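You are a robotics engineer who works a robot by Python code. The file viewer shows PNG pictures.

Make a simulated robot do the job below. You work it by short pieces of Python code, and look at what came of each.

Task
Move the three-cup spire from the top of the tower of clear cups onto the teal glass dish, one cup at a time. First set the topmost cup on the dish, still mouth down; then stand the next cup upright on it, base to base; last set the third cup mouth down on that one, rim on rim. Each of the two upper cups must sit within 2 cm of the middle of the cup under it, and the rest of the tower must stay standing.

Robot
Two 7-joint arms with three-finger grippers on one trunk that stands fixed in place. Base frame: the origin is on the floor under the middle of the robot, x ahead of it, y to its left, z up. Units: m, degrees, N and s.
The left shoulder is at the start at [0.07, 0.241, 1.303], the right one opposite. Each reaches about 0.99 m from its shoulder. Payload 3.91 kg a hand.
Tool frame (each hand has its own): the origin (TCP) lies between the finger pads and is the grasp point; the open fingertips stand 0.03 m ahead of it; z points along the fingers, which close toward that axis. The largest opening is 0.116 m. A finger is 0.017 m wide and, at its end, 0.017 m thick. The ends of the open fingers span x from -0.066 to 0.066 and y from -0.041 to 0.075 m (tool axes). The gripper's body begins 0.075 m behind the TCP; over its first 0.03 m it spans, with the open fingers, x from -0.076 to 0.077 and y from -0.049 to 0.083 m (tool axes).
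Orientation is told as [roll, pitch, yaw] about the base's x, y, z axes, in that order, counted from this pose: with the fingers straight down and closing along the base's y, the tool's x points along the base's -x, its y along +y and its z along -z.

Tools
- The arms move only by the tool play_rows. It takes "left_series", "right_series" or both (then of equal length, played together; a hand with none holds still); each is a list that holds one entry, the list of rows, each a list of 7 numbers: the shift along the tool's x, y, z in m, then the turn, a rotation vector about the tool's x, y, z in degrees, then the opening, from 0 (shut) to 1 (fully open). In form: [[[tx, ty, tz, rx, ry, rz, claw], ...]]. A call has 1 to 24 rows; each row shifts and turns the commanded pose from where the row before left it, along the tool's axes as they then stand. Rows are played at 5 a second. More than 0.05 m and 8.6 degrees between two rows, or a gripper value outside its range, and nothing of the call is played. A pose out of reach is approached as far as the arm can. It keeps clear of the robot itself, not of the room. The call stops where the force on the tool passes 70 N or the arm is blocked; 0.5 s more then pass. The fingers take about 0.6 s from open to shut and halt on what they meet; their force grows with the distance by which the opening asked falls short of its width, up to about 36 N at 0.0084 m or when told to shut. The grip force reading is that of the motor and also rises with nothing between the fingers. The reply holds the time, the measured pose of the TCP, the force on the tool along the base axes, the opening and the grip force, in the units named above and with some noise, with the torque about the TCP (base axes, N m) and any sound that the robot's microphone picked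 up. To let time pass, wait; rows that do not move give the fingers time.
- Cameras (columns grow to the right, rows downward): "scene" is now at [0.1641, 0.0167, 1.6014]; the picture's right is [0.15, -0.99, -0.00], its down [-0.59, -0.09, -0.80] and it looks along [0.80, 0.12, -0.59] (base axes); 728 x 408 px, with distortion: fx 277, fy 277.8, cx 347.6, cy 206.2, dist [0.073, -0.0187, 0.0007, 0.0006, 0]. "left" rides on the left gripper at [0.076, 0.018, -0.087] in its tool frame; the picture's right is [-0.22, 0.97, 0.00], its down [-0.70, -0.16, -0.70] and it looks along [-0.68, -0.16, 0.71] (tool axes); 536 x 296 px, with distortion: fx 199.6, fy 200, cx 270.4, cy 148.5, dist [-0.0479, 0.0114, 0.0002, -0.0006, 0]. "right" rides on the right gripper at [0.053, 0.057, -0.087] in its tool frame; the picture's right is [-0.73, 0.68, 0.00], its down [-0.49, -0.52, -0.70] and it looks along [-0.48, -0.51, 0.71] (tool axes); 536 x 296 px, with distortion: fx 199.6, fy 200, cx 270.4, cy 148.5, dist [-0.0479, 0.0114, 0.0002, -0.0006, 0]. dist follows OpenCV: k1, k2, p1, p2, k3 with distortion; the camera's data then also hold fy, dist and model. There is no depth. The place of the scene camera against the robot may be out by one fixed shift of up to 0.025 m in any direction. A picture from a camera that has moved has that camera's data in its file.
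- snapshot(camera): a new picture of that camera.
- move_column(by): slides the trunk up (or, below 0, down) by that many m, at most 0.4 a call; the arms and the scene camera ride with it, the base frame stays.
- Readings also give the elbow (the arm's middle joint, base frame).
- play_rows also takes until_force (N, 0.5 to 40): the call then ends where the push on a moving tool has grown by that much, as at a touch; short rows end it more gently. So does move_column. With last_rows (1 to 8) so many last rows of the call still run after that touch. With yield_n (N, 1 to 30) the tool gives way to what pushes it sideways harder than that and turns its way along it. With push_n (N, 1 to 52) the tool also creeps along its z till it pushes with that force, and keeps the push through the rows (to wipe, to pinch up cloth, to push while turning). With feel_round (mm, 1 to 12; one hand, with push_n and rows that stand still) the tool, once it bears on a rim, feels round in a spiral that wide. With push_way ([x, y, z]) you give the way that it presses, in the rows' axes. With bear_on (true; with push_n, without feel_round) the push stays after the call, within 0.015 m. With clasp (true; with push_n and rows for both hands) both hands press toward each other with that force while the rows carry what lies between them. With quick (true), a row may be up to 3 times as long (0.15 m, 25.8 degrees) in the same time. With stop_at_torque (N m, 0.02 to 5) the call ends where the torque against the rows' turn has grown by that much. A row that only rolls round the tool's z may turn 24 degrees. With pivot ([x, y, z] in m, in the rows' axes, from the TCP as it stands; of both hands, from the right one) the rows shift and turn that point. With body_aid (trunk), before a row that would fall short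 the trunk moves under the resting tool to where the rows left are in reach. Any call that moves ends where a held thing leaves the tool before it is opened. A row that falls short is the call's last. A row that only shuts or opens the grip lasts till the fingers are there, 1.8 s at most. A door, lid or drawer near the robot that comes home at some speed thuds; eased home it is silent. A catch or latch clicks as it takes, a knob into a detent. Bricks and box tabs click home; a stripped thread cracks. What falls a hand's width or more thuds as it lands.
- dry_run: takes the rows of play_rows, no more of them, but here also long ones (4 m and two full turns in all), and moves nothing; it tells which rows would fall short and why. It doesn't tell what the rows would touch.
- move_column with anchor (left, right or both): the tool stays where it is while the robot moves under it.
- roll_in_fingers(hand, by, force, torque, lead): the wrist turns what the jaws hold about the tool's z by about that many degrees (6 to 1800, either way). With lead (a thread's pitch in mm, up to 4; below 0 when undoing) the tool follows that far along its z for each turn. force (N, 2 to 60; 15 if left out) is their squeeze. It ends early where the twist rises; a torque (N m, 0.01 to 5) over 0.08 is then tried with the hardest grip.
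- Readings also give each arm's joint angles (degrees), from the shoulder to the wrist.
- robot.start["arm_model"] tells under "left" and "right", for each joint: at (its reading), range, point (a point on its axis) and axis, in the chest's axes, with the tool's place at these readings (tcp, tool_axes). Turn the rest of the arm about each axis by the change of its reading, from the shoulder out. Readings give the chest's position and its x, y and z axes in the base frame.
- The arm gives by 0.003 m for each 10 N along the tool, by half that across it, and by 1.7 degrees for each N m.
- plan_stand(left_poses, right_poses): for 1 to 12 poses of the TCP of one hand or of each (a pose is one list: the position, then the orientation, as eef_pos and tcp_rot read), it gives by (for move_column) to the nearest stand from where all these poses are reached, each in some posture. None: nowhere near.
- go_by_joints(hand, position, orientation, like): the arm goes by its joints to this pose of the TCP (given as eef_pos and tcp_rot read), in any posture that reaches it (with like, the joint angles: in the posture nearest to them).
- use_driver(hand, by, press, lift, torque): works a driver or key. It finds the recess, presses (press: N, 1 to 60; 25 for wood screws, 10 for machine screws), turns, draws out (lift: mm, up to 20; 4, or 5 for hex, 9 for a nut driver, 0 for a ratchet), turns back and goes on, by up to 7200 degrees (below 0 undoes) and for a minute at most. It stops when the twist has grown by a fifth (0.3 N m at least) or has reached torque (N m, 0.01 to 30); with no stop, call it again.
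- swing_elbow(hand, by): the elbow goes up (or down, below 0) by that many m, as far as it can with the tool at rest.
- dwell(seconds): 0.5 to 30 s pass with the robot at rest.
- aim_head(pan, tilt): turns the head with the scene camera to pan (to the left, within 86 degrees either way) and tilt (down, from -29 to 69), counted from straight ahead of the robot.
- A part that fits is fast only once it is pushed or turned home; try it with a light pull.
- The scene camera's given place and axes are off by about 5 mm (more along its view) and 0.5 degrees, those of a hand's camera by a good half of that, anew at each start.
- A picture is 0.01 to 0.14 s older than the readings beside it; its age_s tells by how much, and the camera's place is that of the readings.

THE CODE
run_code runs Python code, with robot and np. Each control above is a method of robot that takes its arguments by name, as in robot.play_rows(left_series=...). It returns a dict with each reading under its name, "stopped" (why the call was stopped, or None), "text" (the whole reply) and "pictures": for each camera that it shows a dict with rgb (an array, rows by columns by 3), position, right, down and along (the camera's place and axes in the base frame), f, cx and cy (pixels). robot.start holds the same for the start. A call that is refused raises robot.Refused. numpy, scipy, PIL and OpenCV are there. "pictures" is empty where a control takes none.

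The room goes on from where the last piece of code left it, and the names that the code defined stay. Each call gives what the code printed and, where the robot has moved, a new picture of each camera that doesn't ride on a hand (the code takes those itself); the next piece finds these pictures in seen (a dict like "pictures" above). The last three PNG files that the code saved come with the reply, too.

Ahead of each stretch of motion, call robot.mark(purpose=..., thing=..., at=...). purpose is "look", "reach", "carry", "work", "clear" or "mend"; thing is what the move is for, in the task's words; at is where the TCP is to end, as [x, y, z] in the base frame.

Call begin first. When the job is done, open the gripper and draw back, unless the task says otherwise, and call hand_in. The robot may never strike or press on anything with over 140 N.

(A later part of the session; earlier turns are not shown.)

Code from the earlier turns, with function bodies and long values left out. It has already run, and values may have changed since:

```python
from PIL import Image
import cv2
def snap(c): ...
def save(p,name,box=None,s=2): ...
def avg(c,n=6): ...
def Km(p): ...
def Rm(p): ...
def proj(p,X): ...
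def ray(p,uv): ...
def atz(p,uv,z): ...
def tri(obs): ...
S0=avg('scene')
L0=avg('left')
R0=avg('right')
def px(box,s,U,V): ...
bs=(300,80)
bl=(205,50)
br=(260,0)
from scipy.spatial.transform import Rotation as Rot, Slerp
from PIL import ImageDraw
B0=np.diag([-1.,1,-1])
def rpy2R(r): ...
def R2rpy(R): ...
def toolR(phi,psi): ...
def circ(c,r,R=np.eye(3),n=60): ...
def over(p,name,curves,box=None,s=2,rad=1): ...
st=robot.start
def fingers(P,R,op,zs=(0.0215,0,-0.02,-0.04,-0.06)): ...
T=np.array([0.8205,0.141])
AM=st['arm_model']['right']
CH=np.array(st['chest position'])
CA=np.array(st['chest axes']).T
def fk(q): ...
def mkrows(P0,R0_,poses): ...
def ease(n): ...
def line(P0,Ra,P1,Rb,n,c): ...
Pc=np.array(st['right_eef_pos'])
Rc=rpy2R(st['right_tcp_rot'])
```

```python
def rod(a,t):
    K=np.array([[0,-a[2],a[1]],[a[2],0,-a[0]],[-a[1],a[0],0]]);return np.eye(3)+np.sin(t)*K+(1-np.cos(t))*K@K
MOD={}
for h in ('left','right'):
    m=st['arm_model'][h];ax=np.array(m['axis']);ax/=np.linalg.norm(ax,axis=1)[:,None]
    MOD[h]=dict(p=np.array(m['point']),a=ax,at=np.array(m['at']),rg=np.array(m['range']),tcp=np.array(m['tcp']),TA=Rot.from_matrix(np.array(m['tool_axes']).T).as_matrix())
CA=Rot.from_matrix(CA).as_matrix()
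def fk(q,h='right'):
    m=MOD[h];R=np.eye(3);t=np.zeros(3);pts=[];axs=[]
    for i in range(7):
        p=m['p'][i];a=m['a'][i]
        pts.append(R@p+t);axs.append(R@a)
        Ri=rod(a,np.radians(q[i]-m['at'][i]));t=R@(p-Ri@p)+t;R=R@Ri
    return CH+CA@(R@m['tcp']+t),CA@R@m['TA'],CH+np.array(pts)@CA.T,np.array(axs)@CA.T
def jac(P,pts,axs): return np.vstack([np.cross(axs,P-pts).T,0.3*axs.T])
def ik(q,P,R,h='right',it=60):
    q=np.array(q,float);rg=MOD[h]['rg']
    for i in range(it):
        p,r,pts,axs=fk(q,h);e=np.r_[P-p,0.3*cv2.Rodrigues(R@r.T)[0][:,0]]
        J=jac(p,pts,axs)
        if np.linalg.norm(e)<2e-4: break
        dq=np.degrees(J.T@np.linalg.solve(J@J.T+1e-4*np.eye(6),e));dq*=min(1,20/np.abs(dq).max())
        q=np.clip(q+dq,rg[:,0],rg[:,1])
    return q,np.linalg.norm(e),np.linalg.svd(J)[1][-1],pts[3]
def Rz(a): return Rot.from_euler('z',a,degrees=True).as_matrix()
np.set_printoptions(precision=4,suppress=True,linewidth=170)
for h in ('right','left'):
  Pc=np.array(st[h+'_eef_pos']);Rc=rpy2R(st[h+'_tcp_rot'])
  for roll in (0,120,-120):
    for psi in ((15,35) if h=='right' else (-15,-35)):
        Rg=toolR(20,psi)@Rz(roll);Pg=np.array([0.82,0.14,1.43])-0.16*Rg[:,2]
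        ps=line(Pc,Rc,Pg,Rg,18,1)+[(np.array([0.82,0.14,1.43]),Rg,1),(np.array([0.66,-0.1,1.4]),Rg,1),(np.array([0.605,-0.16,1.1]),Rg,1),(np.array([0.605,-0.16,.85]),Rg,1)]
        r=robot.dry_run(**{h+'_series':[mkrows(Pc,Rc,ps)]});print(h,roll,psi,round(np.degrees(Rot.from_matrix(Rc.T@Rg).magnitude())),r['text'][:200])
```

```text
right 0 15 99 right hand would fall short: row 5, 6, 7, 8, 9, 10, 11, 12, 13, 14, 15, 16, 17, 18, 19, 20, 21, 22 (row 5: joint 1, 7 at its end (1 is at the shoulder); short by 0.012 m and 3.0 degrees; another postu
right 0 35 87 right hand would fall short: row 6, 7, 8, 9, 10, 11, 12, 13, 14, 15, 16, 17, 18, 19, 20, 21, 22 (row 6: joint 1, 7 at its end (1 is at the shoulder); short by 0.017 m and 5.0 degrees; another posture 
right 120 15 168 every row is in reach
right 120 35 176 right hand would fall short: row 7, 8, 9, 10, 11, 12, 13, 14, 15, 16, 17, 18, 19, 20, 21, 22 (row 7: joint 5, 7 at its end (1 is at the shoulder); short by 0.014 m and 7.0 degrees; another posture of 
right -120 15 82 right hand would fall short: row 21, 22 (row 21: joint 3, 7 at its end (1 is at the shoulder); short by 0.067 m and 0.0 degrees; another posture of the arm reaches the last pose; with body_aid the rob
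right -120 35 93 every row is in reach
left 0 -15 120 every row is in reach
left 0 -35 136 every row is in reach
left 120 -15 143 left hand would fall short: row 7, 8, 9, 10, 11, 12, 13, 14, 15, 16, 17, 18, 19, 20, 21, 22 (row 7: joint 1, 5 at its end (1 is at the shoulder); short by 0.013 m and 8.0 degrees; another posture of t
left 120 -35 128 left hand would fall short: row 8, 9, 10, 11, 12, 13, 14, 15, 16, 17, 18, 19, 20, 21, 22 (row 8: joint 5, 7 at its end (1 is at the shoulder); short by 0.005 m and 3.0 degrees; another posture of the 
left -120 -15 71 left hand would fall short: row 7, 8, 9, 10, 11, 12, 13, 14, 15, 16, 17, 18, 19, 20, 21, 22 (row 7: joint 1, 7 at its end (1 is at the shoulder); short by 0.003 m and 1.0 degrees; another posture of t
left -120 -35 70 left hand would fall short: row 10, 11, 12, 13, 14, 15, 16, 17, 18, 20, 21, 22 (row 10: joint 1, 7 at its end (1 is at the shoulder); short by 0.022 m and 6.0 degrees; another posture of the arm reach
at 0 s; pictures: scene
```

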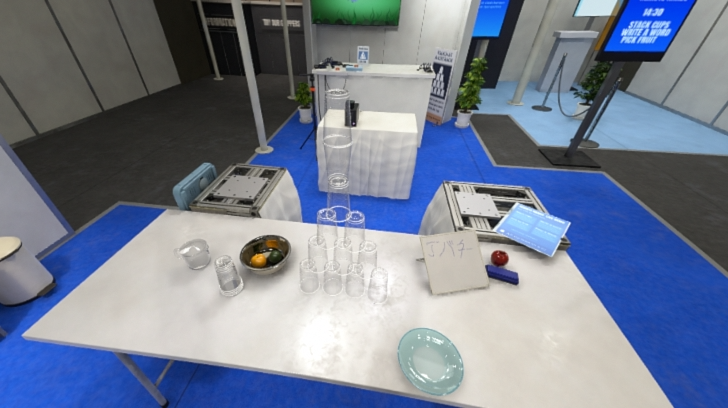

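```python
def track(q,poses,h,show=4):
    rg=MOD[h]['rg'];mid=rg.mean(1);hw=(rg[:,1]-rg[:,0])/2
    for i,(P,R,c) in enumerate(poses):
        q0=q.copy()
        q,e,s,el=ik(q,P,R,h)
        p,r,pts,axs=fk(q,h);n=np.linalg.svd(jac(p,pts,axs))[2][-1]
        g=-((q-mid)/hw)**3; q=q+n*np.clip(n@g*10,-3,3)
        q,e,s,el=ik(q,P,R,h)
        if i%show==show-1: print('  ',i,P.round(2),q.round(0),'e%.3f s%.3f'%(e,s),el.round(2),'dq',np.abs(q-q0).max().round())
    return q
for h,roll,psi in (('right',120,15),('left',0,-20)):
    Pc=np.array(st[h+'_eef_pos']);Rc=rpy2R(st[h+'_tcp_rot'])
    Rg=toolR(20,psi)@Rz(roll);G=np.array([0.82,0.14,1.43]);Pg=G-0.16*Rg[:,2];A=np.array([0.66,-0.1,1.4]);D=np.array([0.605,-0.16,.85])
    ps=line(Pc,Rc,Pg,Rg,32,1)+line(Pg,Rg,G,Rg,8,1)+line(G,Rg,A,Rg,12,1)+line(A,Rg,D,Rg,24,1)
    print(h,roll,psi);track(np.array(st[h+'_joint angles']),ps,h)
rng=np.random.default_rng(0)
for roll in (0,120):
  for P in (np.array([0.82,0.14,1.43]),np.array([0.605,-0.16,.85])):
    print('right',roll,P);sol=[]
    for k in range(40):
        rg=MOD['right']['rg'];q,e,s,el=ik(rng.uniform(rg[:,0],rg[:,1]),P,toolR(20,25)@Rz(roll))
        if e<1e-3: sol.append((el[2],q,s,el))
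    for _,q,s,el in sorted(sol,key=lambda x:(x[1][5]>0,x[0])): print('   ',q.round(0),round(s,3),el.round(2))
```

```text
9. 110.  33.  67.  87.] e0.000 s0.117 [ 0.33 -0.45  1.46] dq 5.0
   51 [ 0.66 -0.1   1.4 ] [124.  51.  80. 121.  34.  68.  84.] e0.000 s0.115 [ 0.29 -0.51  1.44] dq 1.0
   55 [ 0.66 -0.1   1.36] [120.  53.  79. 124.  27.  68.  87.] e0.000 s0.113 [ 0.29 -0.52  1.42] dq 3.0
   59 [ 0.65 -0.12  1.26] [109.  56.  75. 130.  10.  67.  96.] e0.000 s0.109 [ 0.29 -0.53  1.37] dq 5.0
   63 [ 0.63 -0.13  1.12] [ 94.  58.  69. 131. -14.  66. 106.] e0.000 s0.109 [ 0.29 -0.54  1.31] dq 6.0
   67 [ 0.62 -0.14  0.99] [ 77.  56.  67. 123. -35.  65. 118.] e0.000 s0.119 [ 0.29 -0.53  1.24] dq 5.0
   71 [ 0.61 -0.16  0.89] [ 65.  52.  67. 113. -49.  63. 127.] e0.000 s0.117 [ 0.29 -0.52  1.18] dq 3.0
   75 [ 0.6  -0.16  0.85] [ 59.  51.  68. 108. -54.  62. 131.] e0.000 s0.115 [ 0.29 -0.51  1.16] dq 1.0
left 0 -20
   3 [0.52 0.3  1.63] [170.  10.  10.  56. 106. 147. 119.] e0.000 s0.052 [0.17 0.3  1.66] dq 4.0
   7 [0.54 0.28 1.61] [170.  20.  29.  65.  98. 132. 132.] e0.000 s0.081 [0.16 0.35 1.65] dq 5.0
   11 [0.56 0.27 1.59] [168.  29.  43.  78.  92. 115. 138.] e0.000 s0.109 [0.16 0.4  1.63] dq 4.0
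   15 [0.6  0.25 1.56] [163.  39.  55.  91.  81. 100. 140.] e0.000 s0.129 [0.18 0.45 1.59] dq 4.0
   19 [0.63 0.23 1.53] [154.  48.  65. 102.  69.  87. 137.] e0.000 s0.136 [0.2  0.5  1.54] dq 3.0
   23 [0.65 0.21 1.51] [143.  55.  73. 109.  62.  73. 130.] e0.000 s0.126 [0.22 0.53 1.49] dq 3.0
   27 [0.67 0.2  1.49] [133.  59.  79. 111.  59.  62. 123.] e0.000 s0.109 [0.23 0.54 1.45] dq 2.0
   31 [0.68 0.19 1.48] [128.  60.  83. 111.  59.  58. 119.] e0.000 s0.103 [0.24 0.54 1.43] dq 1.0
   35 [0.75 0.17 1.46] [121.  52.  84. 101.  56.  53. 121.] e0.000 s0.094 [0.29 0.51 1.43] dq 4.0
   39 [0.82 0.14 1.43] [114.  43.  85.  89.  55.  48. 120.] e0.000 s0.085 [0.34 0.47 1.42] dq 1.0
   43 [0.78 0.08 1.42] [114.  40.  86.  97.  44.  55. 130.] e0.000 s0.099 [0.35 0.46 1.42] dq 4.0
   47 [ 0.7  -0.04  1.41] [114.  31.  88. 105.  30.  70. 142.] e0.000 s0.123 [0.38 0.4  1.44] dq 4.0
   51 [ 0.66 -0.1   1.4 ] [113.  23.  92. 107.  23.  80. 144.] e0.000 s0.137 [0.4  0.36 1.44] dq 1.0
   55 [ 0.66 -0.1   1.36] [106.  23.  93. 110.  16.  83. 145.] e0.000 s0.140 [0.41 0.35 1.4 ] dq 3.0
   59 [ 0.65 -0.12  1.26] [ 95.  22.  90. 113.   1.  86. 149.] e0.000 s0.138 [0.42 0.35 1.33] dq 4.0
   63 [ 0.63 -0.13  1.12] [ 78.  19.  86. 112. -18.  87. 151.] e0.000 s0.133 [0.42 0.33 1.23] dq 5.0
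   67 [ 0.62 -0.14  0.99] [ 61.  16.  86. 103. -34.  81. 155.] e0.000 s0.135 [0.39 0.31 1.12] dq 4.0
   71 [ 0.61 -0.16  0.89] [ 47.  13.  89.  92. -45.  72. 159.] e0.000 s0.137 [0.34 0.29 1.05] dq 3.0
   75 [ 0.6  -0.16  0.85] [ 39.  11.  93.  86. -50.  66. 161.] e0.000 s0.126 [0.31 0.28 1.02] dq 1.0
right 0 [0.82 0.14 1.43]
    [  88.    3.  125.   69. -124.  -73.  146.] 0.123 [ 0.44 -0.23  1.31]
    [  93.    5.  117.   69. -120.  -70.  149.] 0.117 [ 0.44 -0.25  1.34]
    [142.  -8.  35.  69. -75. -15. 159.] 0.037 [ 0.31 -0.17  1.57]
    [147. -17.  22.  69. -21.  -5. 115.] 0.095 [ 0.29 -0.12  1.58]
    [147. -17.  22.  69. -20.  -5. 114.] 0.096 [ 0.29 -0.12  1.58]
    [ 77.  -9. 147.  69.  -6.  82. -93.] 0.138 [ 0.43 -0.17  1.25]
    [ 77.  -9. 147.  69.  -6.  82. -93.] 0.138 [ 0.43 -0.17  1.25]
    [ 88.   3. 125.  69.  15.  73. -75.] 0.125 [ 0.44 -0.23  1.31]
    [ 99.   8. 108.  69.  29.  65. -63.] 0.11 [ 0.44 -0.26  1.37]
    [ 99.   8. 107.  69.  30.  64. -62.] 0.109 [ 0.43 -0.26  1.37]
    [102.   9. 102.  69.  34.  62. -59.] 0.105 [ 0.43 -0.27  1.39]
    [112.   9.  87.  69.  46.  52. -49.] 0.089 [ 0.41 -0.27  1.44]
    [ 149.  -21.   15.   69. -141.    6. -123.] 0.07 [ 0.27 -0.1   1.58]
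    [145. -12.  29.  69. 114.  10. -35.] 0.04 [ 0.3  -0.15  1.58]
    [147. -15.  24.  69. 140.   6. -54.] 0.063 [ 0.29 -0.13  1.58]
right 0 [ 0.605 -0.16   0.85 ]
    [  4.  44. 139. 106. 164. -21. 157.] 0.08 [ 0.12 -0.48  1.02]
    [  7.  47. 134. 106. 159. -22. 166.] 0.073 [ 0.13 -0.49  1.04]
    [ 10.  48. 131. 106. 155. -24. 172.] 0.069 [ 0.14 -0.5   1.05]
    [ 10.  48. 131. 106. 155. -24. 172.] 0.069 [ 0.14 -0.5   1.05]
    [  50.   55.   81.  106.  144.  -42. -143.] 0.081 [ 0.25 -0.53  1.15]
    [  57.   55.   72.  106.  145.  -46. -138.] 0.086 [ 0.27 -0.52  1.16]
    [  58.   54.   70.  106.  145.  -47. -137.] 0.087 [ 0.27 -0.52  1.17]
    [  79.   45.   43.  106.  151.  -60. -118.] 0.108 [ 0.34 -0.49  1.23]
    [ 93.  26.  19. 106. 164. -77. -93.] 0.133 [ 0.41 -0.39  1.29]
    [ 93.  26.  19. 106. 164. -77. -93.] 0.133 [ 0.41 -0.39  1.29]
    [  93.  -23.  -19.  106. -157. -103.  -39.] 0.146 [ 0.42 -0.11  1.29]
    [  93.  -23.  -19.  106. -157. -103.  -39.] 0.146 [ 0.42 -0.11  1.29]
    [  96.  -15.  -12.  106. -164. -100.  -48.] 0.151 [ 0.43 -0.15  1.31]
    [ 44.  56.  88. 106. -56.  40.  12.] 0.078 [ 0.23 -0.53  1.13]
    [ 50.  55.  81. 106. -58.  42.  15.] 0.081 [ 0.25 -0.53  1.15]
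    [ 54.  55.  76. 106. -58.  44.  17.] 0.085 [ 0.26 -0.53  1.16]
    [ 68.  51.  58. 106. -60.  52.  24.] 0.097 [ 0.3  -0.51  1.19]
    [ 84.  41.  36. 106. -61.  64.  33.] 0.116 [ 0.36 -0.47  1.24]
    [ 85.  40.  34. 106. -61.  65.  34.] 0.118 [ 0.36 -0.46  1.25]
    [ 90.  33.  25. 106. -61.  72.  39.] 0.126 [ 0.39 -0.43  1.27]
    [ 93. -23. -19. 106. -41. 103.  77.] 0.124 [ 0.42 -0.11  1.29]
    [ 93. -23. -19. 106. -41. 103.  77.] 0.124 [ 0.42 -0.11  1.29]
    [ 96. -12. -10. 106. -47. 100.  68.] 0.126 [ 0.43 -0.17  1.31]
    [ 97.   6.   3. 106. -55.  91.  55.] 0.13 [ 0.44 -0.28  1.32]
right 120 [0.82 0.14 1.43]
    [  79.   -7.  143.   69. -136.  -81. -104.] 0.135 [ 0.43 -0.18  1.26]
    [ 111.    9.   88.   69. -107.  -54.  -82.] 0.091 [ 0.42 -0.27  1.44]
    [123.   7.  70.  69. -99. -41. -78.] 0.071 [ 0.39 -0.26  1.5 ]
    [149. -23.  14.  69.  52.  -7. 172.] 0.051 [ 0.27 -0.09  1.58]
    [149. -23.  14.  69.  52.  -7. 172.] 0.051 [ 0.27 -0.09  1.58]
    [ 149.  -20.   17.   69.   32.   -6. -172.] 0.07 [ 0.28 -0.1   1.58]
    [ 149.  -20.   17.   69.   32.   -6. -172.] 0.07 [ 0.28 -0.1   1.58]
    [ 149.  -20.   17.   69.   32.   -6. -172.] 0.07 [ 0.28 -0.1   1.58]
    [ 149.  -20.   17.   69.   32.   -6. -172.] 0.07 [ 0.28 -0.1   1.58]
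    [ 148.  -20.   17.   69.   30.   -6. -170.] 0.073 [ 0.28 -0.1   1.58]
    [ 148.  -20.   18.   69.   24.   -5. -165.] 0.078 [ 0.28 -0.11  1.58]
    [ 77.  -9. 147.  69.  -6.  82.  27.] 0.138 [ 0.43 -0.17  1.25]
    [ 77.  -9. 147.  69.  -6.  82.  27.] 0.138 [ 0.43 -0.17  1.25]
    [119.   8.  76.  69.  54.  46.  77.] 0.078 [ 0.4  -0.26  1.47]
    [138.  -3.  43.  69.  85.  21.  93.] 0.04 [ 0.33 -0.2   1.56]
    [147. -17.  21.  69. 164.   5.  46.] 0.089 [ 0.28 -0.12  1.58]
    [147. -17.  21.  69. 164.   5.  46.] 0.089 [ 0.28 -0.12  1.58]
right 120 [ 0.605 -0.16   0.85 ]
    [ 15.  51. 124. 106. 151. -26. -58.] 0.066 [ 0.15 -0.51  1.06]
    [ 37.  56.  97. 106. 144. -36. -34.] 0.072 [ 0.21 -0.53  1.12]
    [ 58.  54.  71. 106. 145. -46. -17.] 0.087 [ 0.27 -0.52  1.17]
    [ 60.  54.  69. 106. 145. -47. -16.] 0.088 [ 0.27 -0.52  1.17]
    [ 71.  50.  54. 106. 148. -54.  -6.] 0.099 [ 0.31 -0.51  1.2 ]
    [ 74.  49.  50. 106. 149. -56.  -3.] 0.102 [ 0.32 -0.5   1.21]
    [ 93.  26.  19. 106. 164. -77.  27.] 0.133 [ 0.41 -0.39  1.29]
    [  93.  -23.  -19.  106. -157. -103.   81.] 0.146 [ 0.42 -0.11  1.29]
    [  93.  -23.  -19.  106. -157. -103.   81.] 0.146 [ 0.42 -0.11  1.29]
    [ 93.  26.  18. 106. 164. -77.  27.] 0.133 [ 0.41 -0.39  1.29]
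    [  96.  -15.  -12.  106. -164. -100.   72.] 0.151 [ 0.43 -0.15  1.31]
    [ 31.  55. 104. 106. -52.  34. 124.] 0.07 [ 0.2  -0.53  1.1 ]
    [ 69.  51.  56. 106. -61.  53. 144.] 0.098 [ 0.3  -0.51  1.2 ]
    [  93.  -23.  -19.  106.  -41.  103. -163.] 0.124 [ 0.42 -0.11  1.29]
    [  96.  -13.  -10.  106.  -47.  100. -172.] 0.126 [ 0.43 -0.17  1.31]
    [  96.  -13.  -10.  106.  -47.  100. -172.] 0.126 [ 0.43 -0.17  1.31]
    [  96.  -13.  -10.  106.  -47.  100. -172.] 0.126 [ 0.43 -0.17  1.31]
    [  96.  -12.  -10.  106.  -47.   99. -172.] 0.126 [ 0.43 -0.17  1.31]
    [ 97.  11.   7. 106. -56.  88. 172.] 0.131 [ 0.44 -0.31  1.31]
at 0 s; pictures: none, as the robot has not moved
```

```python
RT=rpy2R(st['right_tcp_rot']);PT=np.array(st['right_eef_pos'])
camR_t=Rm(R0)@RT; camP_t=RT.T@(R0['position']-PT); print(camR_t,camP_t)
def synth(P,R):
    p=dict(R0);M=camR_t@R.T;p['right'],p['down'],p['along']=M;p['position']=P+R@camP_t;p['rgb']=np.full_like(R0['rgb'],255);return p
H=0.116
ims=[]
for roll in (0,120):
  row=[]
  for phi in (10,25):
    Rn=toolR(phi,20);R=Rn@Rz(roll);pin=np.array([0,0,0.092]);P=pin-Rn@np.array([0,-0.022,0.0])
    p=synth(P,R);im=p['rgb'].copy()
    for z,r in ((H,.0275),(0,.037),(-0.02,.037),(-0.02-H,.0275)):
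        cv2.polylines(im,[proj(p,circ([0,0,z],r)).astype(np.int32)],True,(255,0,0))
    for c in fingers(P,R,0.071,np.arange(-0.06,0.026,0.002)):
        cv2.fillPoly(im,[proj(p,c).astype(np.int32)],(90,90,120))
    row.append(im)
  ims.append(np.hstack(row))
Image.fromarray(np.vstack(ims)).save('v.png')
```

```text
[[-0.7311  0.6822  0.0007]
 [-0.4881 -0.5225 -0.6991]
 [-0.4765 -0.5116  0.715 ]] [ 0.0542  0.0571 -0.0887]
at 0 s; pictures: v.png
```

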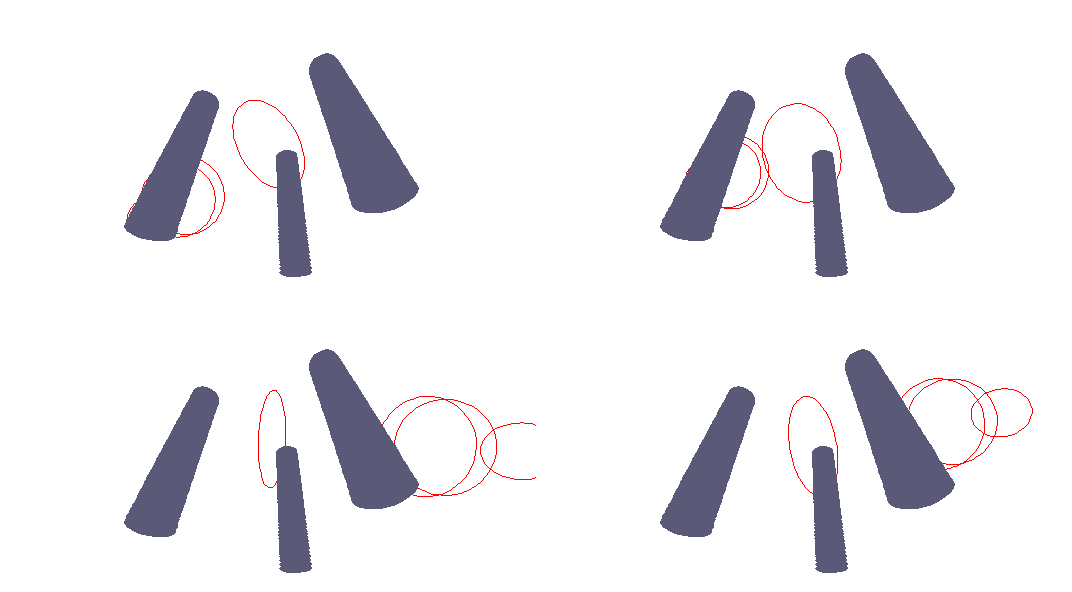

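```python
PHI,PSI=18,17
Rn=toolR(PHI,PSI);RG=Rn@Rz(120)
FW=np.array([np.cos(np.radians(PSI)),np.sin(np.radians(PSI)),0]);LAT=Rn[:,0];UP=np.array([0,0,1.])
def trap(n,k=3,k2=None):
    k2=k if k2 is None else k2
    i=np.arange(n);v=np.minimum(1,np.minimum((i+.5)/k,(n-i-.5)/k2));return np.cumsum(v)/v.sum()
def tcp_for(pin,D,zc=0.003):
    r=(D+0.017)/1.732; return np.array(pin)+Rn@np.array([0,0.5*r,-zc])
G1=tcp_for([0.8205,0.140,1.405],0.06);PRE=G1-0.115*Rn[:,2]
cur=dict(P=np.array(st['right_eef_pos']),R=rpy2R(st['right_tcp_rot']),c=1.0)
sl=Slerp([0,1],Rot.from_matrix([cur['R'],RG]))
ps=[(cur['P']+(PRE-cur['P'])*s,sl(min(s,1)).as_matrix(),1.0) for s in trap(24)]
print('clear',min(np.hypot(*(np.vstack(fingers(P,R,.116))[:,:2]-T).T).min() for P,R,c in ps))
rows=mkrows(cur['P'],cur['R'],ps);print(np.linalg.norm(np.array(rows)[:,3:6],axis=1).max())
d=robot.dry_run(right_series=[rows]);print(d['text'])
def brief(r):
    print({k.replace('right_',''):r[k] for k in r if k.startswith('right_') or k in('clock','stopped','chest position') or 'sound' in k})
    ex=[l for l in r['text'].split('\n') if not l.startswith(('left_','right_','clock','trunk','chest','head'))]
    if ex: print(ex)
def play(ps,**kw):
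    global last
    r=robot.play_rows(right_series=[mkrows(cur['P'],cur['R'],ps)],**kw);last=r
    cur['P'],cur['R'],cur['c']=ps[-1];brief(r)
    print('cmd',cur['P'],'err',np.array(r['right_eef_pos'])-cur['P'],'rot err',Rot.from_matrix(rpy2R(r['right_tcp_rot'])@cur['R'].T).as_rotvec(degrees=True))
    return r
if 'every row' in d['text']:
    robot.mark(purpose='reach',thing='topmost cup of the spire',at=G1.tolist())
    r=play(ps);print(r['pictures'].keys())
    R1=avg('right');r1=r;save(R1,'r.png',s=2.5)
```

```text
clear 0.06203139608328559
8.07370196899572
every row is in reach
{'stopped': None, 'clock': 5.3, 'eef_pos': [0.7195, 0.1109, 1.4617], 'tcp_rot': [-56.8, 55.3, 135.3], 'contact_force': [0.4, 0.7, -0.3], 'moment': [-0.02, -0.01, 0.0], 'opening': 0.1161, 'gripper_force': 0.1, 'joint angles': [144.3, 10.0, 58.4, 92.2, 54.6, 48.4, 106.1], 'elbow': [0.2993, -0.2775, 1.5908], 'chest position': [0.004, 0.001, 1.3026]}
["right joints allow a turn about the tool's z of: [140.0, -190.0]"]
cmd [0.7197 0.1092 1.4626] err [-0.0002  0.0017 -0.0009] rot err [ 0.0325  0.1801 -0.0074]
dict_keys([])
at 5 s; pictures: scene, r.png
```

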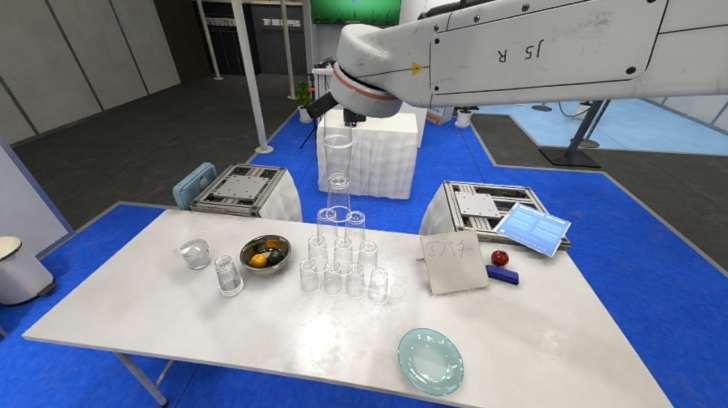

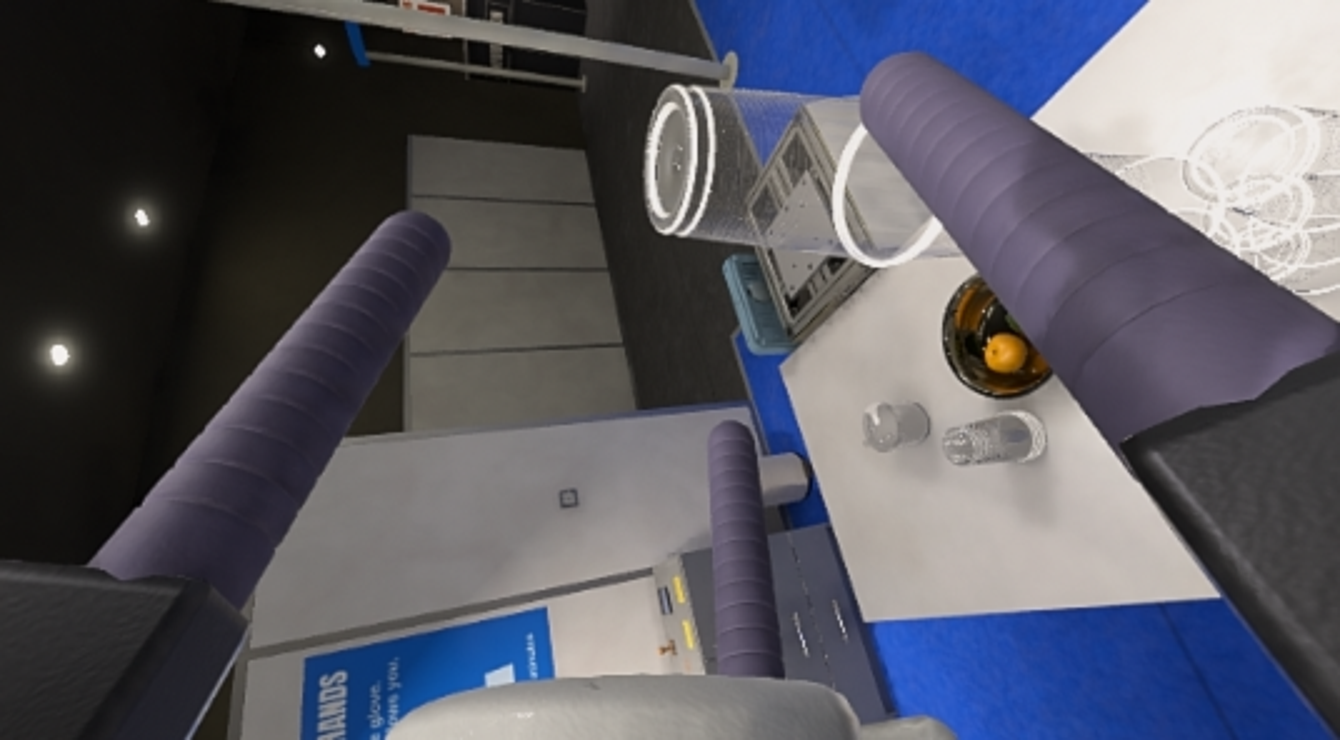

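```python
from scipy.optimize import least_squares
from scipy.ndimage import map_coordinates, gaussian_filter
Rr=rpy2R(r1['right_tcp_rot']);print(Rm(R1)@Rr,Rr.T@(R1['position']-r1['right_eef_pos']))
q=robot.snapshot(camera='right');print(q.keys(),[snap('right')['position'] for i in range(3)])
camR_t=Rot.from_matrix((Rm(R1)@Rr+camR_t)/2).as_matrix();camP_t=np.array([0.0533,0.057,-0.0875])
def toolcam(x,rgb=None):
    p=dict(R0);M=Rot.from_rotvec(x[3:6],degrees=True).as_matrix()@camR_t;p['right'],p['down'],p['along']=M;p['position']=camP_t+np.array(x[:3])*1e-3
    if rgb is not None:p['rgb']=rgb
    return p
def samp(img,pts): return np.stack([map_coordinates(img[...,k].astype(float),[pts[...,1],pts[...,0]],order=1,mode='nearest') for k in range(3)],-1)
def fedges(rgb,op,x,w=5):
    p=toolcam(x);C=p['position'];out=[]
    for fi,a in enumerate(np.radians([90,210,330])):
        c=(op/2+.0085)*np.array([np.cos(a),np.sin(a)]);v=C[:2]-c;d=np.linalg.norm(v);b=np.arctan2(v[1],v[0]);t=np.arccos(.0085/d)
        cand=[]
        for sg in(-1,1):
            n=np.array([np.cos(b+sg*t),np.sin(b+sg*t),0])
            cand+=[(np.array([*c,z]),n) for z in np.arange(-0.048,0.02,0.002)]
        s=np.array([*c,.0215]);v=C-s;d=np.linalg.norm(v);v/=d;e1=np.cross(v,UP);e1/=np.linalg.norm(e1);e2=np.cross(v,e1)
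        for t in np.linspace(0,6.28,24):
            n=v*.0085/d+np.sqrt(1-(.0085/d)**2)*(np.cos(t)*e1+np.sin(t)*e2)
            if n[2]>0:cand.append((s,n))
        for s,n in cand:
            u=proj(p,[s+.0085*n,s+.009*n]);nn=u[1]-u[0]
            if abs(n[2])<1e-9:
                tt=proj(p,s+.0085*n+[0,0,.001])[0]-u[0];tt/=np.linalg.norm(tt);nn-=tt*(nn@tt)
            nn/=np.linalg.norm(nn);ts=np.arange(-w,w,.1);pp=u[0]+ts[:,None]*nn
            g=np.linalg.norm(samp(rgb,pp+.7*nn)-samp(rgb,pp-.7*nn),axis=1);k=g.argmax()
            if g[k]>25 and 0<k<len(ts)-1: out.append((fi,op,*pp[k]))
    return out
def rays(p,uv):
    n=cv2.undistortPoints(np.array(uv,float).reshape(-1,1,2),Km(p),np.array(p['dist']))[:,0]
    d=np.c_[n,np.ones(len(n))]@Rm(p);return d/np.linalg.norm(d,axis=1)[:,None]
def fres(x,E):
    p=toolcam(x);C=p['position'];d=rays(p,E[:,2:4]);a=np.radians(90+120*E[:,0]);c=(E[:,1]/2+.0085)[:,None]*np.c_[np.cos(a),np.sin(a)]
    t=((c-C[:2])*d[:,:2]).sum(1)/(d[:,:2]**2).sum(1);z=np.minimum(C[2]+t*d[:,2],.0215+x[8]*1e-3);s=np.c_[c,z]-C
    dist=np.linalg.norm(np.cross(s,d),axis=1);return (dist-.0085-x[6]*1e-3-x[7]*1e-2*z)/np.linalg.norm(s,axis=1)*200
xc=np.zeros(9)
for w in (6,3):
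    E=np.array(fedges(R0['rgb'],.116,xc,w)+fedges(R1['rgb'],.116,xc,w))
    s=least_squares(lambda x:np.r_[fres(x,E),x[:3]/3,x[3:6]/.3,x[6:]/[.5,1,1]],xc,loss='soft_l1');xc=s.x
    print(xc,len(E),np.median(np.abs(fres(xc,E))))
over(toolcam(xc,R1['rgb']),'f.png',fingers(np.zeros(3),np.eye(3),.116),s=2.5)
def fix(p):
    R=Rot.from_matrix(Rm(p).T@camR_t).as_matrix();P=p['position']-R@camP_t
    t=toolcam(xc,p['rgb']);M=Rm(t)@R.T;t['right'],t['down'],t['along']=M;t['position']=P+R@t['position'];t['P']=P;t['R']=R;return t
print(fix(R1)['P'])
over(fix(R1),'r.png',[circ([*T,1.430],.0275),circ([*T,1.314],.037),circ([*T,1.198],.0275),circ([*T,1.082],.037)],(245,20,395,120),9,2)
```

```text
[[-0.7311  0.6823 -0.0001]
 [-0.4865 -0.5215 -0.7011]
 [-0.4784 -0.5124  0.7131]] [ 0.0546  0.0568 -0.0891]
dict_keys(['stopped', 'text', 'taken', 'pictures']) [array([0.6665, 0.0147, 1.5073]), array([0.6665, 0.0147, 1.5073]), array([0.6665, 0.0147, 1.5073])]
[-0.0907  0.0463  0.5216  0.0367 -0.0932  0.1976 -0.0714 -0.1493 -0.0568] 431 0.14616274670178953
[-0.2564  0.0572  0.7014 -0.024  -0.0497  0.2113 -0.0795 -0.0633 -0.0759] 425 0.11343782168876756
[0.7184 0.1102 1.4633]
at 5 s; pictures: f.png, r.png
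```

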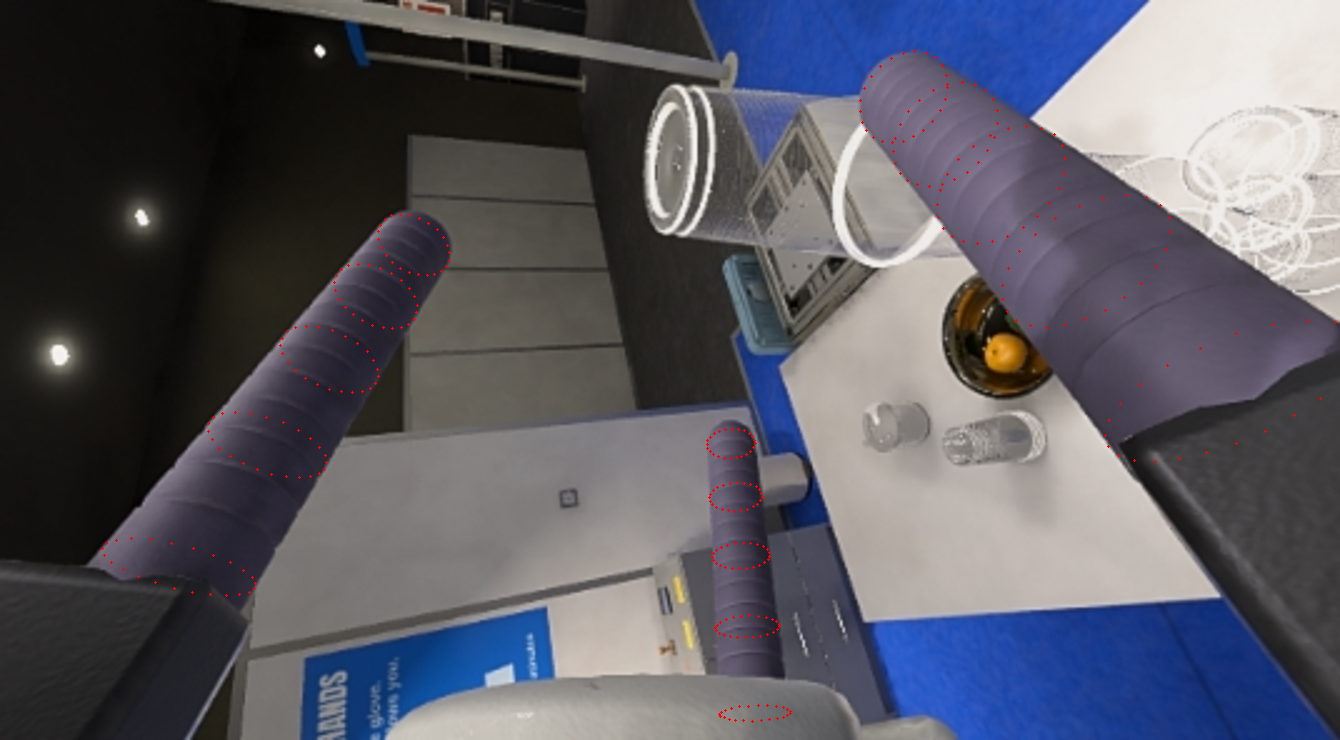

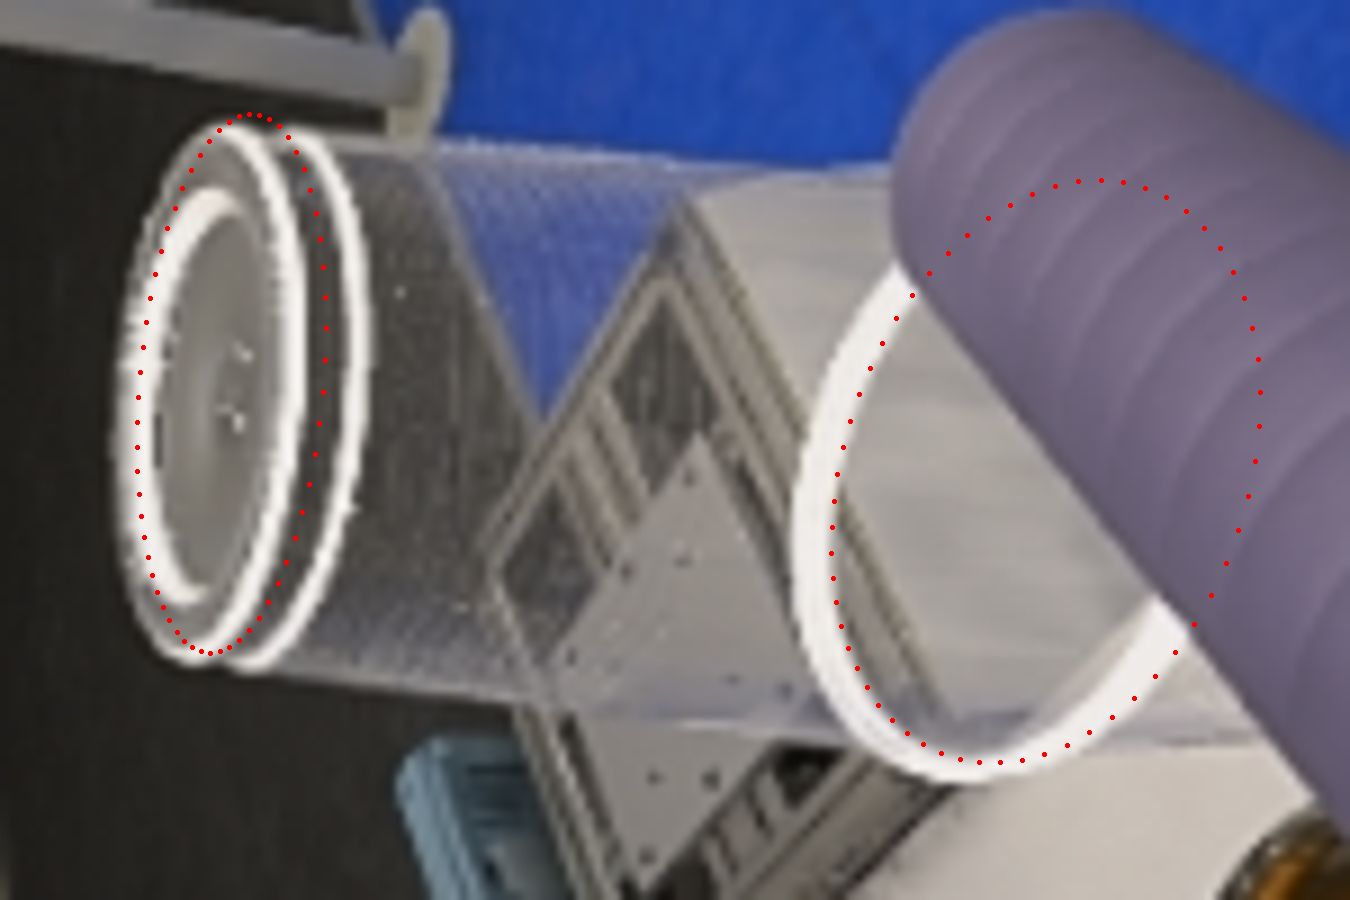

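```python
def go(P1,n,c=None,R1_=None,k=3,k2=None,P0=None):
    P0=cur['P'] if P0 is None else P0;c0=cur['c'];c=c0 if c is None else c
    sl=Slerp([0,1],Rot.from_matrix([cur['R'],cur['R'] if R1_ is None else R1_]))
    return [(P0+(np.array(P1)-P0)*s,sl(min(s,1)).as_matrix(),float(np.clip(c0+(c-c0)*s,0,1))) for s in trap(n,k,k2)]
G1=tcp_for([0.8195,0.140,1.409],0.06)
r2=play(go(G1-0.025*Rn[:,2],8))
R2=avg('right');Rr=rpy2R(r2['right_tcp_rot']);print(Rr.T@(R2['position']-r2['right_eef_pos']),fix(R2)['P'])
save(R2,'r.png',s=2.5);save(R2,'r2.png',(245,50,465,190),6)
```

```text
{'stopped': None, 'clock': 8.0, 'eef_pos': [0.7975, 0.1331, 1.4383], 'tcp_rot': [-56.8, 55.3, 135.2], 'contact_force': [-0.5, 0.0, -0.4], 'moment': [-0.02, 0.01, 0.0], 'opening': 0.1161, 'gripper_force': 0.0, 'joint angles': [134.4, 3.5, 58.0, 76.1, 56.3, 43.8, 100.8], 'elbow': [0.3485, -0.2348, 1.5512], 'chest position': [0.0043, 0.0011, 1.3026]}
["right joints allow a turn about the tool's z of: [140.0, -240.0]"]
cmd [0.8006 0.1342 1.4388] err [-0.0031 -0.0011 -0.0005] rot err [ 0.0327  0.1801 -0.1074]
[ 0.0545  0.0563 -0.0882] [0.7972 0.1331 1.4399]
at 8 s; pictures: scene, r.png, r2.png
```

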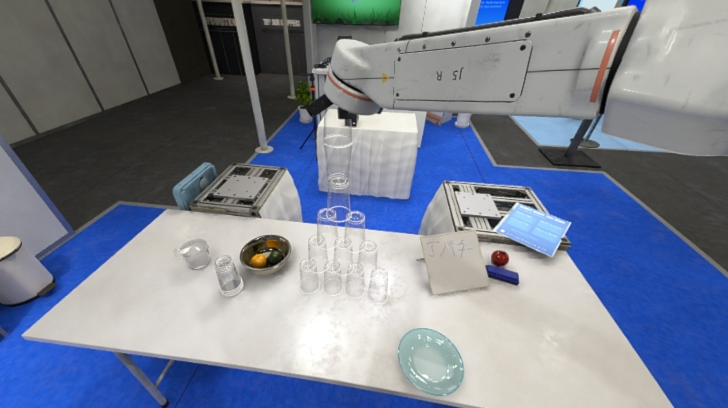

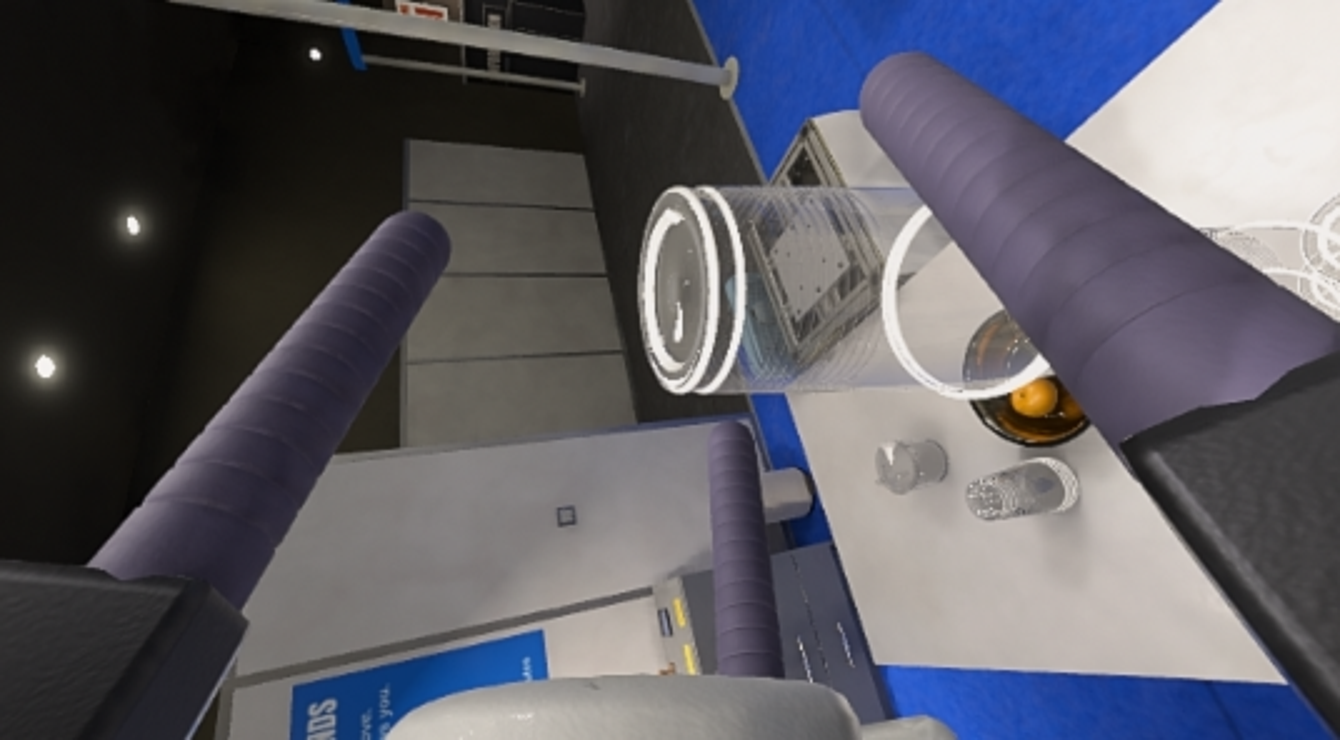

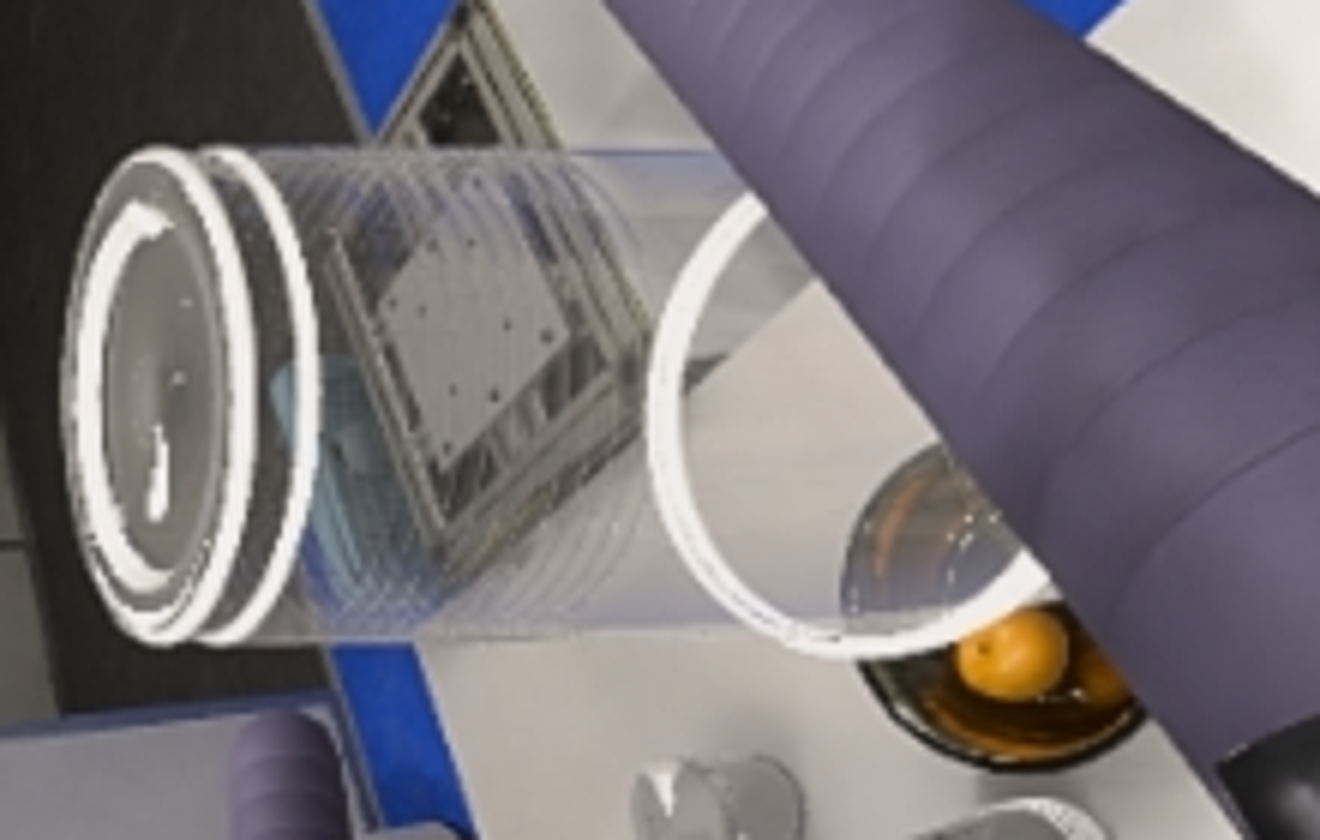

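```python
def pts(box,s,l): return np.array([px(box,s,*a) for a in l])
def cdist(p,uv,c,r,R=np.eye(3)):
    q=proj(p,circ(c,r,R,360));k=np.linalg.norm(uv[:,None]-q[None],axis=2).argmin(1)
    t=q[(k+1)%360]-q[k-1];t/=np.linalg.norm(t,axis=1)[:,None];d=uv-q[k];return d[:,0]*t[:,1]-d[:,1]*t[:,0]
F1,F2=fix(R1),fix(R2)
top1=pts((245,20),9,[(228,123),(170,180),(135,270),(113,420),(120,560),(150,640),(190,665),(245,615),(283,520),(305,380),(300,260),(275,165)])
top2=pts((245,50),6,[(160,145),(110,185),(76,280),(61,400),(72,520),(105,610),(155,645),(205,612),(240,530),(256,410),(247,290),(215,190)])
rim1=pts((245,20),9,[(895,290),(850,370),(820,465),(812,560),(835,670),(890,745),(970,770),(1060,742),(1125,680),(1165,622)])
rim2=pts((245,50),6,[(745,212),(700,270),(672,345),(664,425),(683,515),(730,590),(790,635),(860,648),(935,632),(1000,595),(1030,570)])
def fitc(obs,x0,r=None,z=None):
    def un(x): return [x[0],x[1],x[2] if z is None else z],(x[3] if r is None else r)
    s=least_squares(lambda x:np.concatenate([cdist(p,uv,*un(x)) for p,uv in obs]),x0,loss='soft_l1',f_scale=.5,x_scale=1e-3)
    c,rr=un(s.x);return np.r_[c,rr],round(float(np.std(s.fun)),2)
print(fitc([(F1,top1),(F2,top2)],[.82,.14,1.43,.0275]))
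print(fitc([(F1,rim1),(F2,rim2)],[.82,.14,1.314,.037]))
rim0=pts(br,5,[(1340,15),(1280,55),(1222,105),(1188,160),(1175,205),(1190,233),(1220,243),(1270,228),(1320,195),(1370,162)])
print(fitc([(F1,rim1),(F2,rim2),(fix(R0),rim0)],[.82,.14,1.314,.037]))
rimL=pts(bl,8,[(186,812),(205,770),(270,750),(340,768),(385,805),(392,842),(362,882),(300,898),(230,878),(197,848)])
rimS=pts(bs,8,[(190,493),(225,457),(290,443),(350,447),(418,497),(380,525),(300,538),(230,526)])
print(fitc([(F1,rim1),(F2,rim2),(fix(R0),rim0),(L0,rimL)],[.82,.14,1.314,.037]))
print(fitc([(S0,rimS),(L0,rimL)],[.82,.14,1.314,.037]))
for rr in (.027,.0275,.028,.0285): print(fitc([(F1,top1)],[.82,.14,1.43,.0275],rr),fitc([(F2,top2)],[.82,.14,1.43,.0275],rr))
for rr in (.036,.0365,.037,.0375): print(fitc([(F1,rim1)],[.82,.14,1.31,.0275],rr),fitc([(F2,rim2)],[.82,.14,1.31,.0275],rr),fitc([(L0,rimL)],[.82,.14,1.31,.0275],rr))
```

```text
(array([0.8208, 0.1431, 1.4322, 0.0281]), 0.49)
(array([0.8204, 0.1425, 1.3176, 0.0369]), 0.34)
(array([0.8199, 0.1426, 1.3183, 0.0364]), 0.47)
(array([0.8202, 0.143 , 1.3175, 0.0366]), 0.55)
(array([0.8202, 0.1414, 1.3148, 0.0371]), 0.36)
(array([0.8148, 0.138 , 1.4349, 0.027 ]), 0.29) (array([0.8176, 0.1388, 1.4345, 0.027 ]), 0.54)
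(array([0.8175, 0.1403, 1.4336, 0.0275]), 0.29) (array([0.8189, 0.1406, 1.4336, 0.0275]), 0.54)
(array([0.8203, 0.1426, 1.4322, 0.028 ]), 0.29) (array([0.8202, 0.1425, 1.4327, 0.028 ]), 0.54)
(array([0.823 , 0.1449, 1.4309, 0.0285]), 0.29) (array([0.8216, 0.1444, 1.4318, 0.0285]), 0.54)
(array([0.818 , 0.1408, 1.3204, 0.036 ]), 0.25) (array([0.8184, 0.1394, 1.3223, 0.036 ]), 0.36) (array([0.8044, 0.1488, 1.3305, 0.036 ]), 0.24)
(array([0.8201, 0.1426, 1.3178, 0.0365]), 0.25) (array([0.8194, 0.1409, 1.3201, 0.0365]), 0.36) (array([0.8095, 0.1465, 1.3251, 0.0365]), 0.24)
(array([0.8222, 0.1443, 1.3152, 0.037 ]), 0.25) (array([0.8204, 0.1423, 1.3179, 0.037 ]), 0.36) (array([0.8147, 0.1441, 1.3197, 0.037 ]), 0.24)
(array([0.8243, 0.1461, 1.3126, 0.0375]), 0.25) (array([0.8215, 0.1437, 1.3156, 0.0375]), 0.36) (array([0.8198, 0.1418, 1.3143, 0.0375]), 0.24)
at 8 s; pictures: none, as the robot has not moved
```

```python
G1=tcp_for([0.8203,0.1425,1.409],0.06)
r3=play(go(cur['P']+G1-F2['P'],5,c=0.72,k=2))
def look(r=None):
    F=fix(avg('right',4));print('fixP',F['P'],'read-fix',np.array(last['right_eef_pos'])-F['P']);return F
F3=look();print('target',G1,'off(lat,fw,up)',np.array([LAT,FW,UP])@(F3['P']-G1))
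C1=np.array([0.8203,0.1425])
over(F3,'r.png',[circ([*C1,1.4325],.028),circ([*C1,1.3177],.037)]+fingers(F3['P'],F3['R'],r3['right_opening']),(170,30,480,230),4.4,1.5)
```

```text
{'stopped': None, 'clock': 9.3, 'eef_pos': [0.8252, 0.145, 1.4296], 'tcp_rot': [-56.8, 55.6, 135.4], 'contact_force': [-0.5, -0.5, -0.1], 'moment': [-0.02, 0.01, 0.01], 'opening': 0.0831, 'gripper_force': 0.1, 'joint angles': [130.7, 0.4, 58.0, 69.0, 57.8, 42.2, 97.7], 'elbow': [0.3614, -0.2163, 1.5317], 'chest position': [0.0055, 0.0016, 1.303]}
["right joints allow a turn about the tool's z of: [140.0, -280.0]"]
cmd [0.8276 0.1448 1.43  ] err [-0.0024  0.0002 -0.0004] rot err [-0.1785 -0.0333  0.0923]
fixP [0.8258 0.1448 1.4315] read-fix [-0.0006  0.0002 -0.0019]
target [0.8241 0.1437 1.4311] off(lat,fw,up) [0.0006 0.0019 0.0004]
at 9 s; pictures: scene, r.png
```

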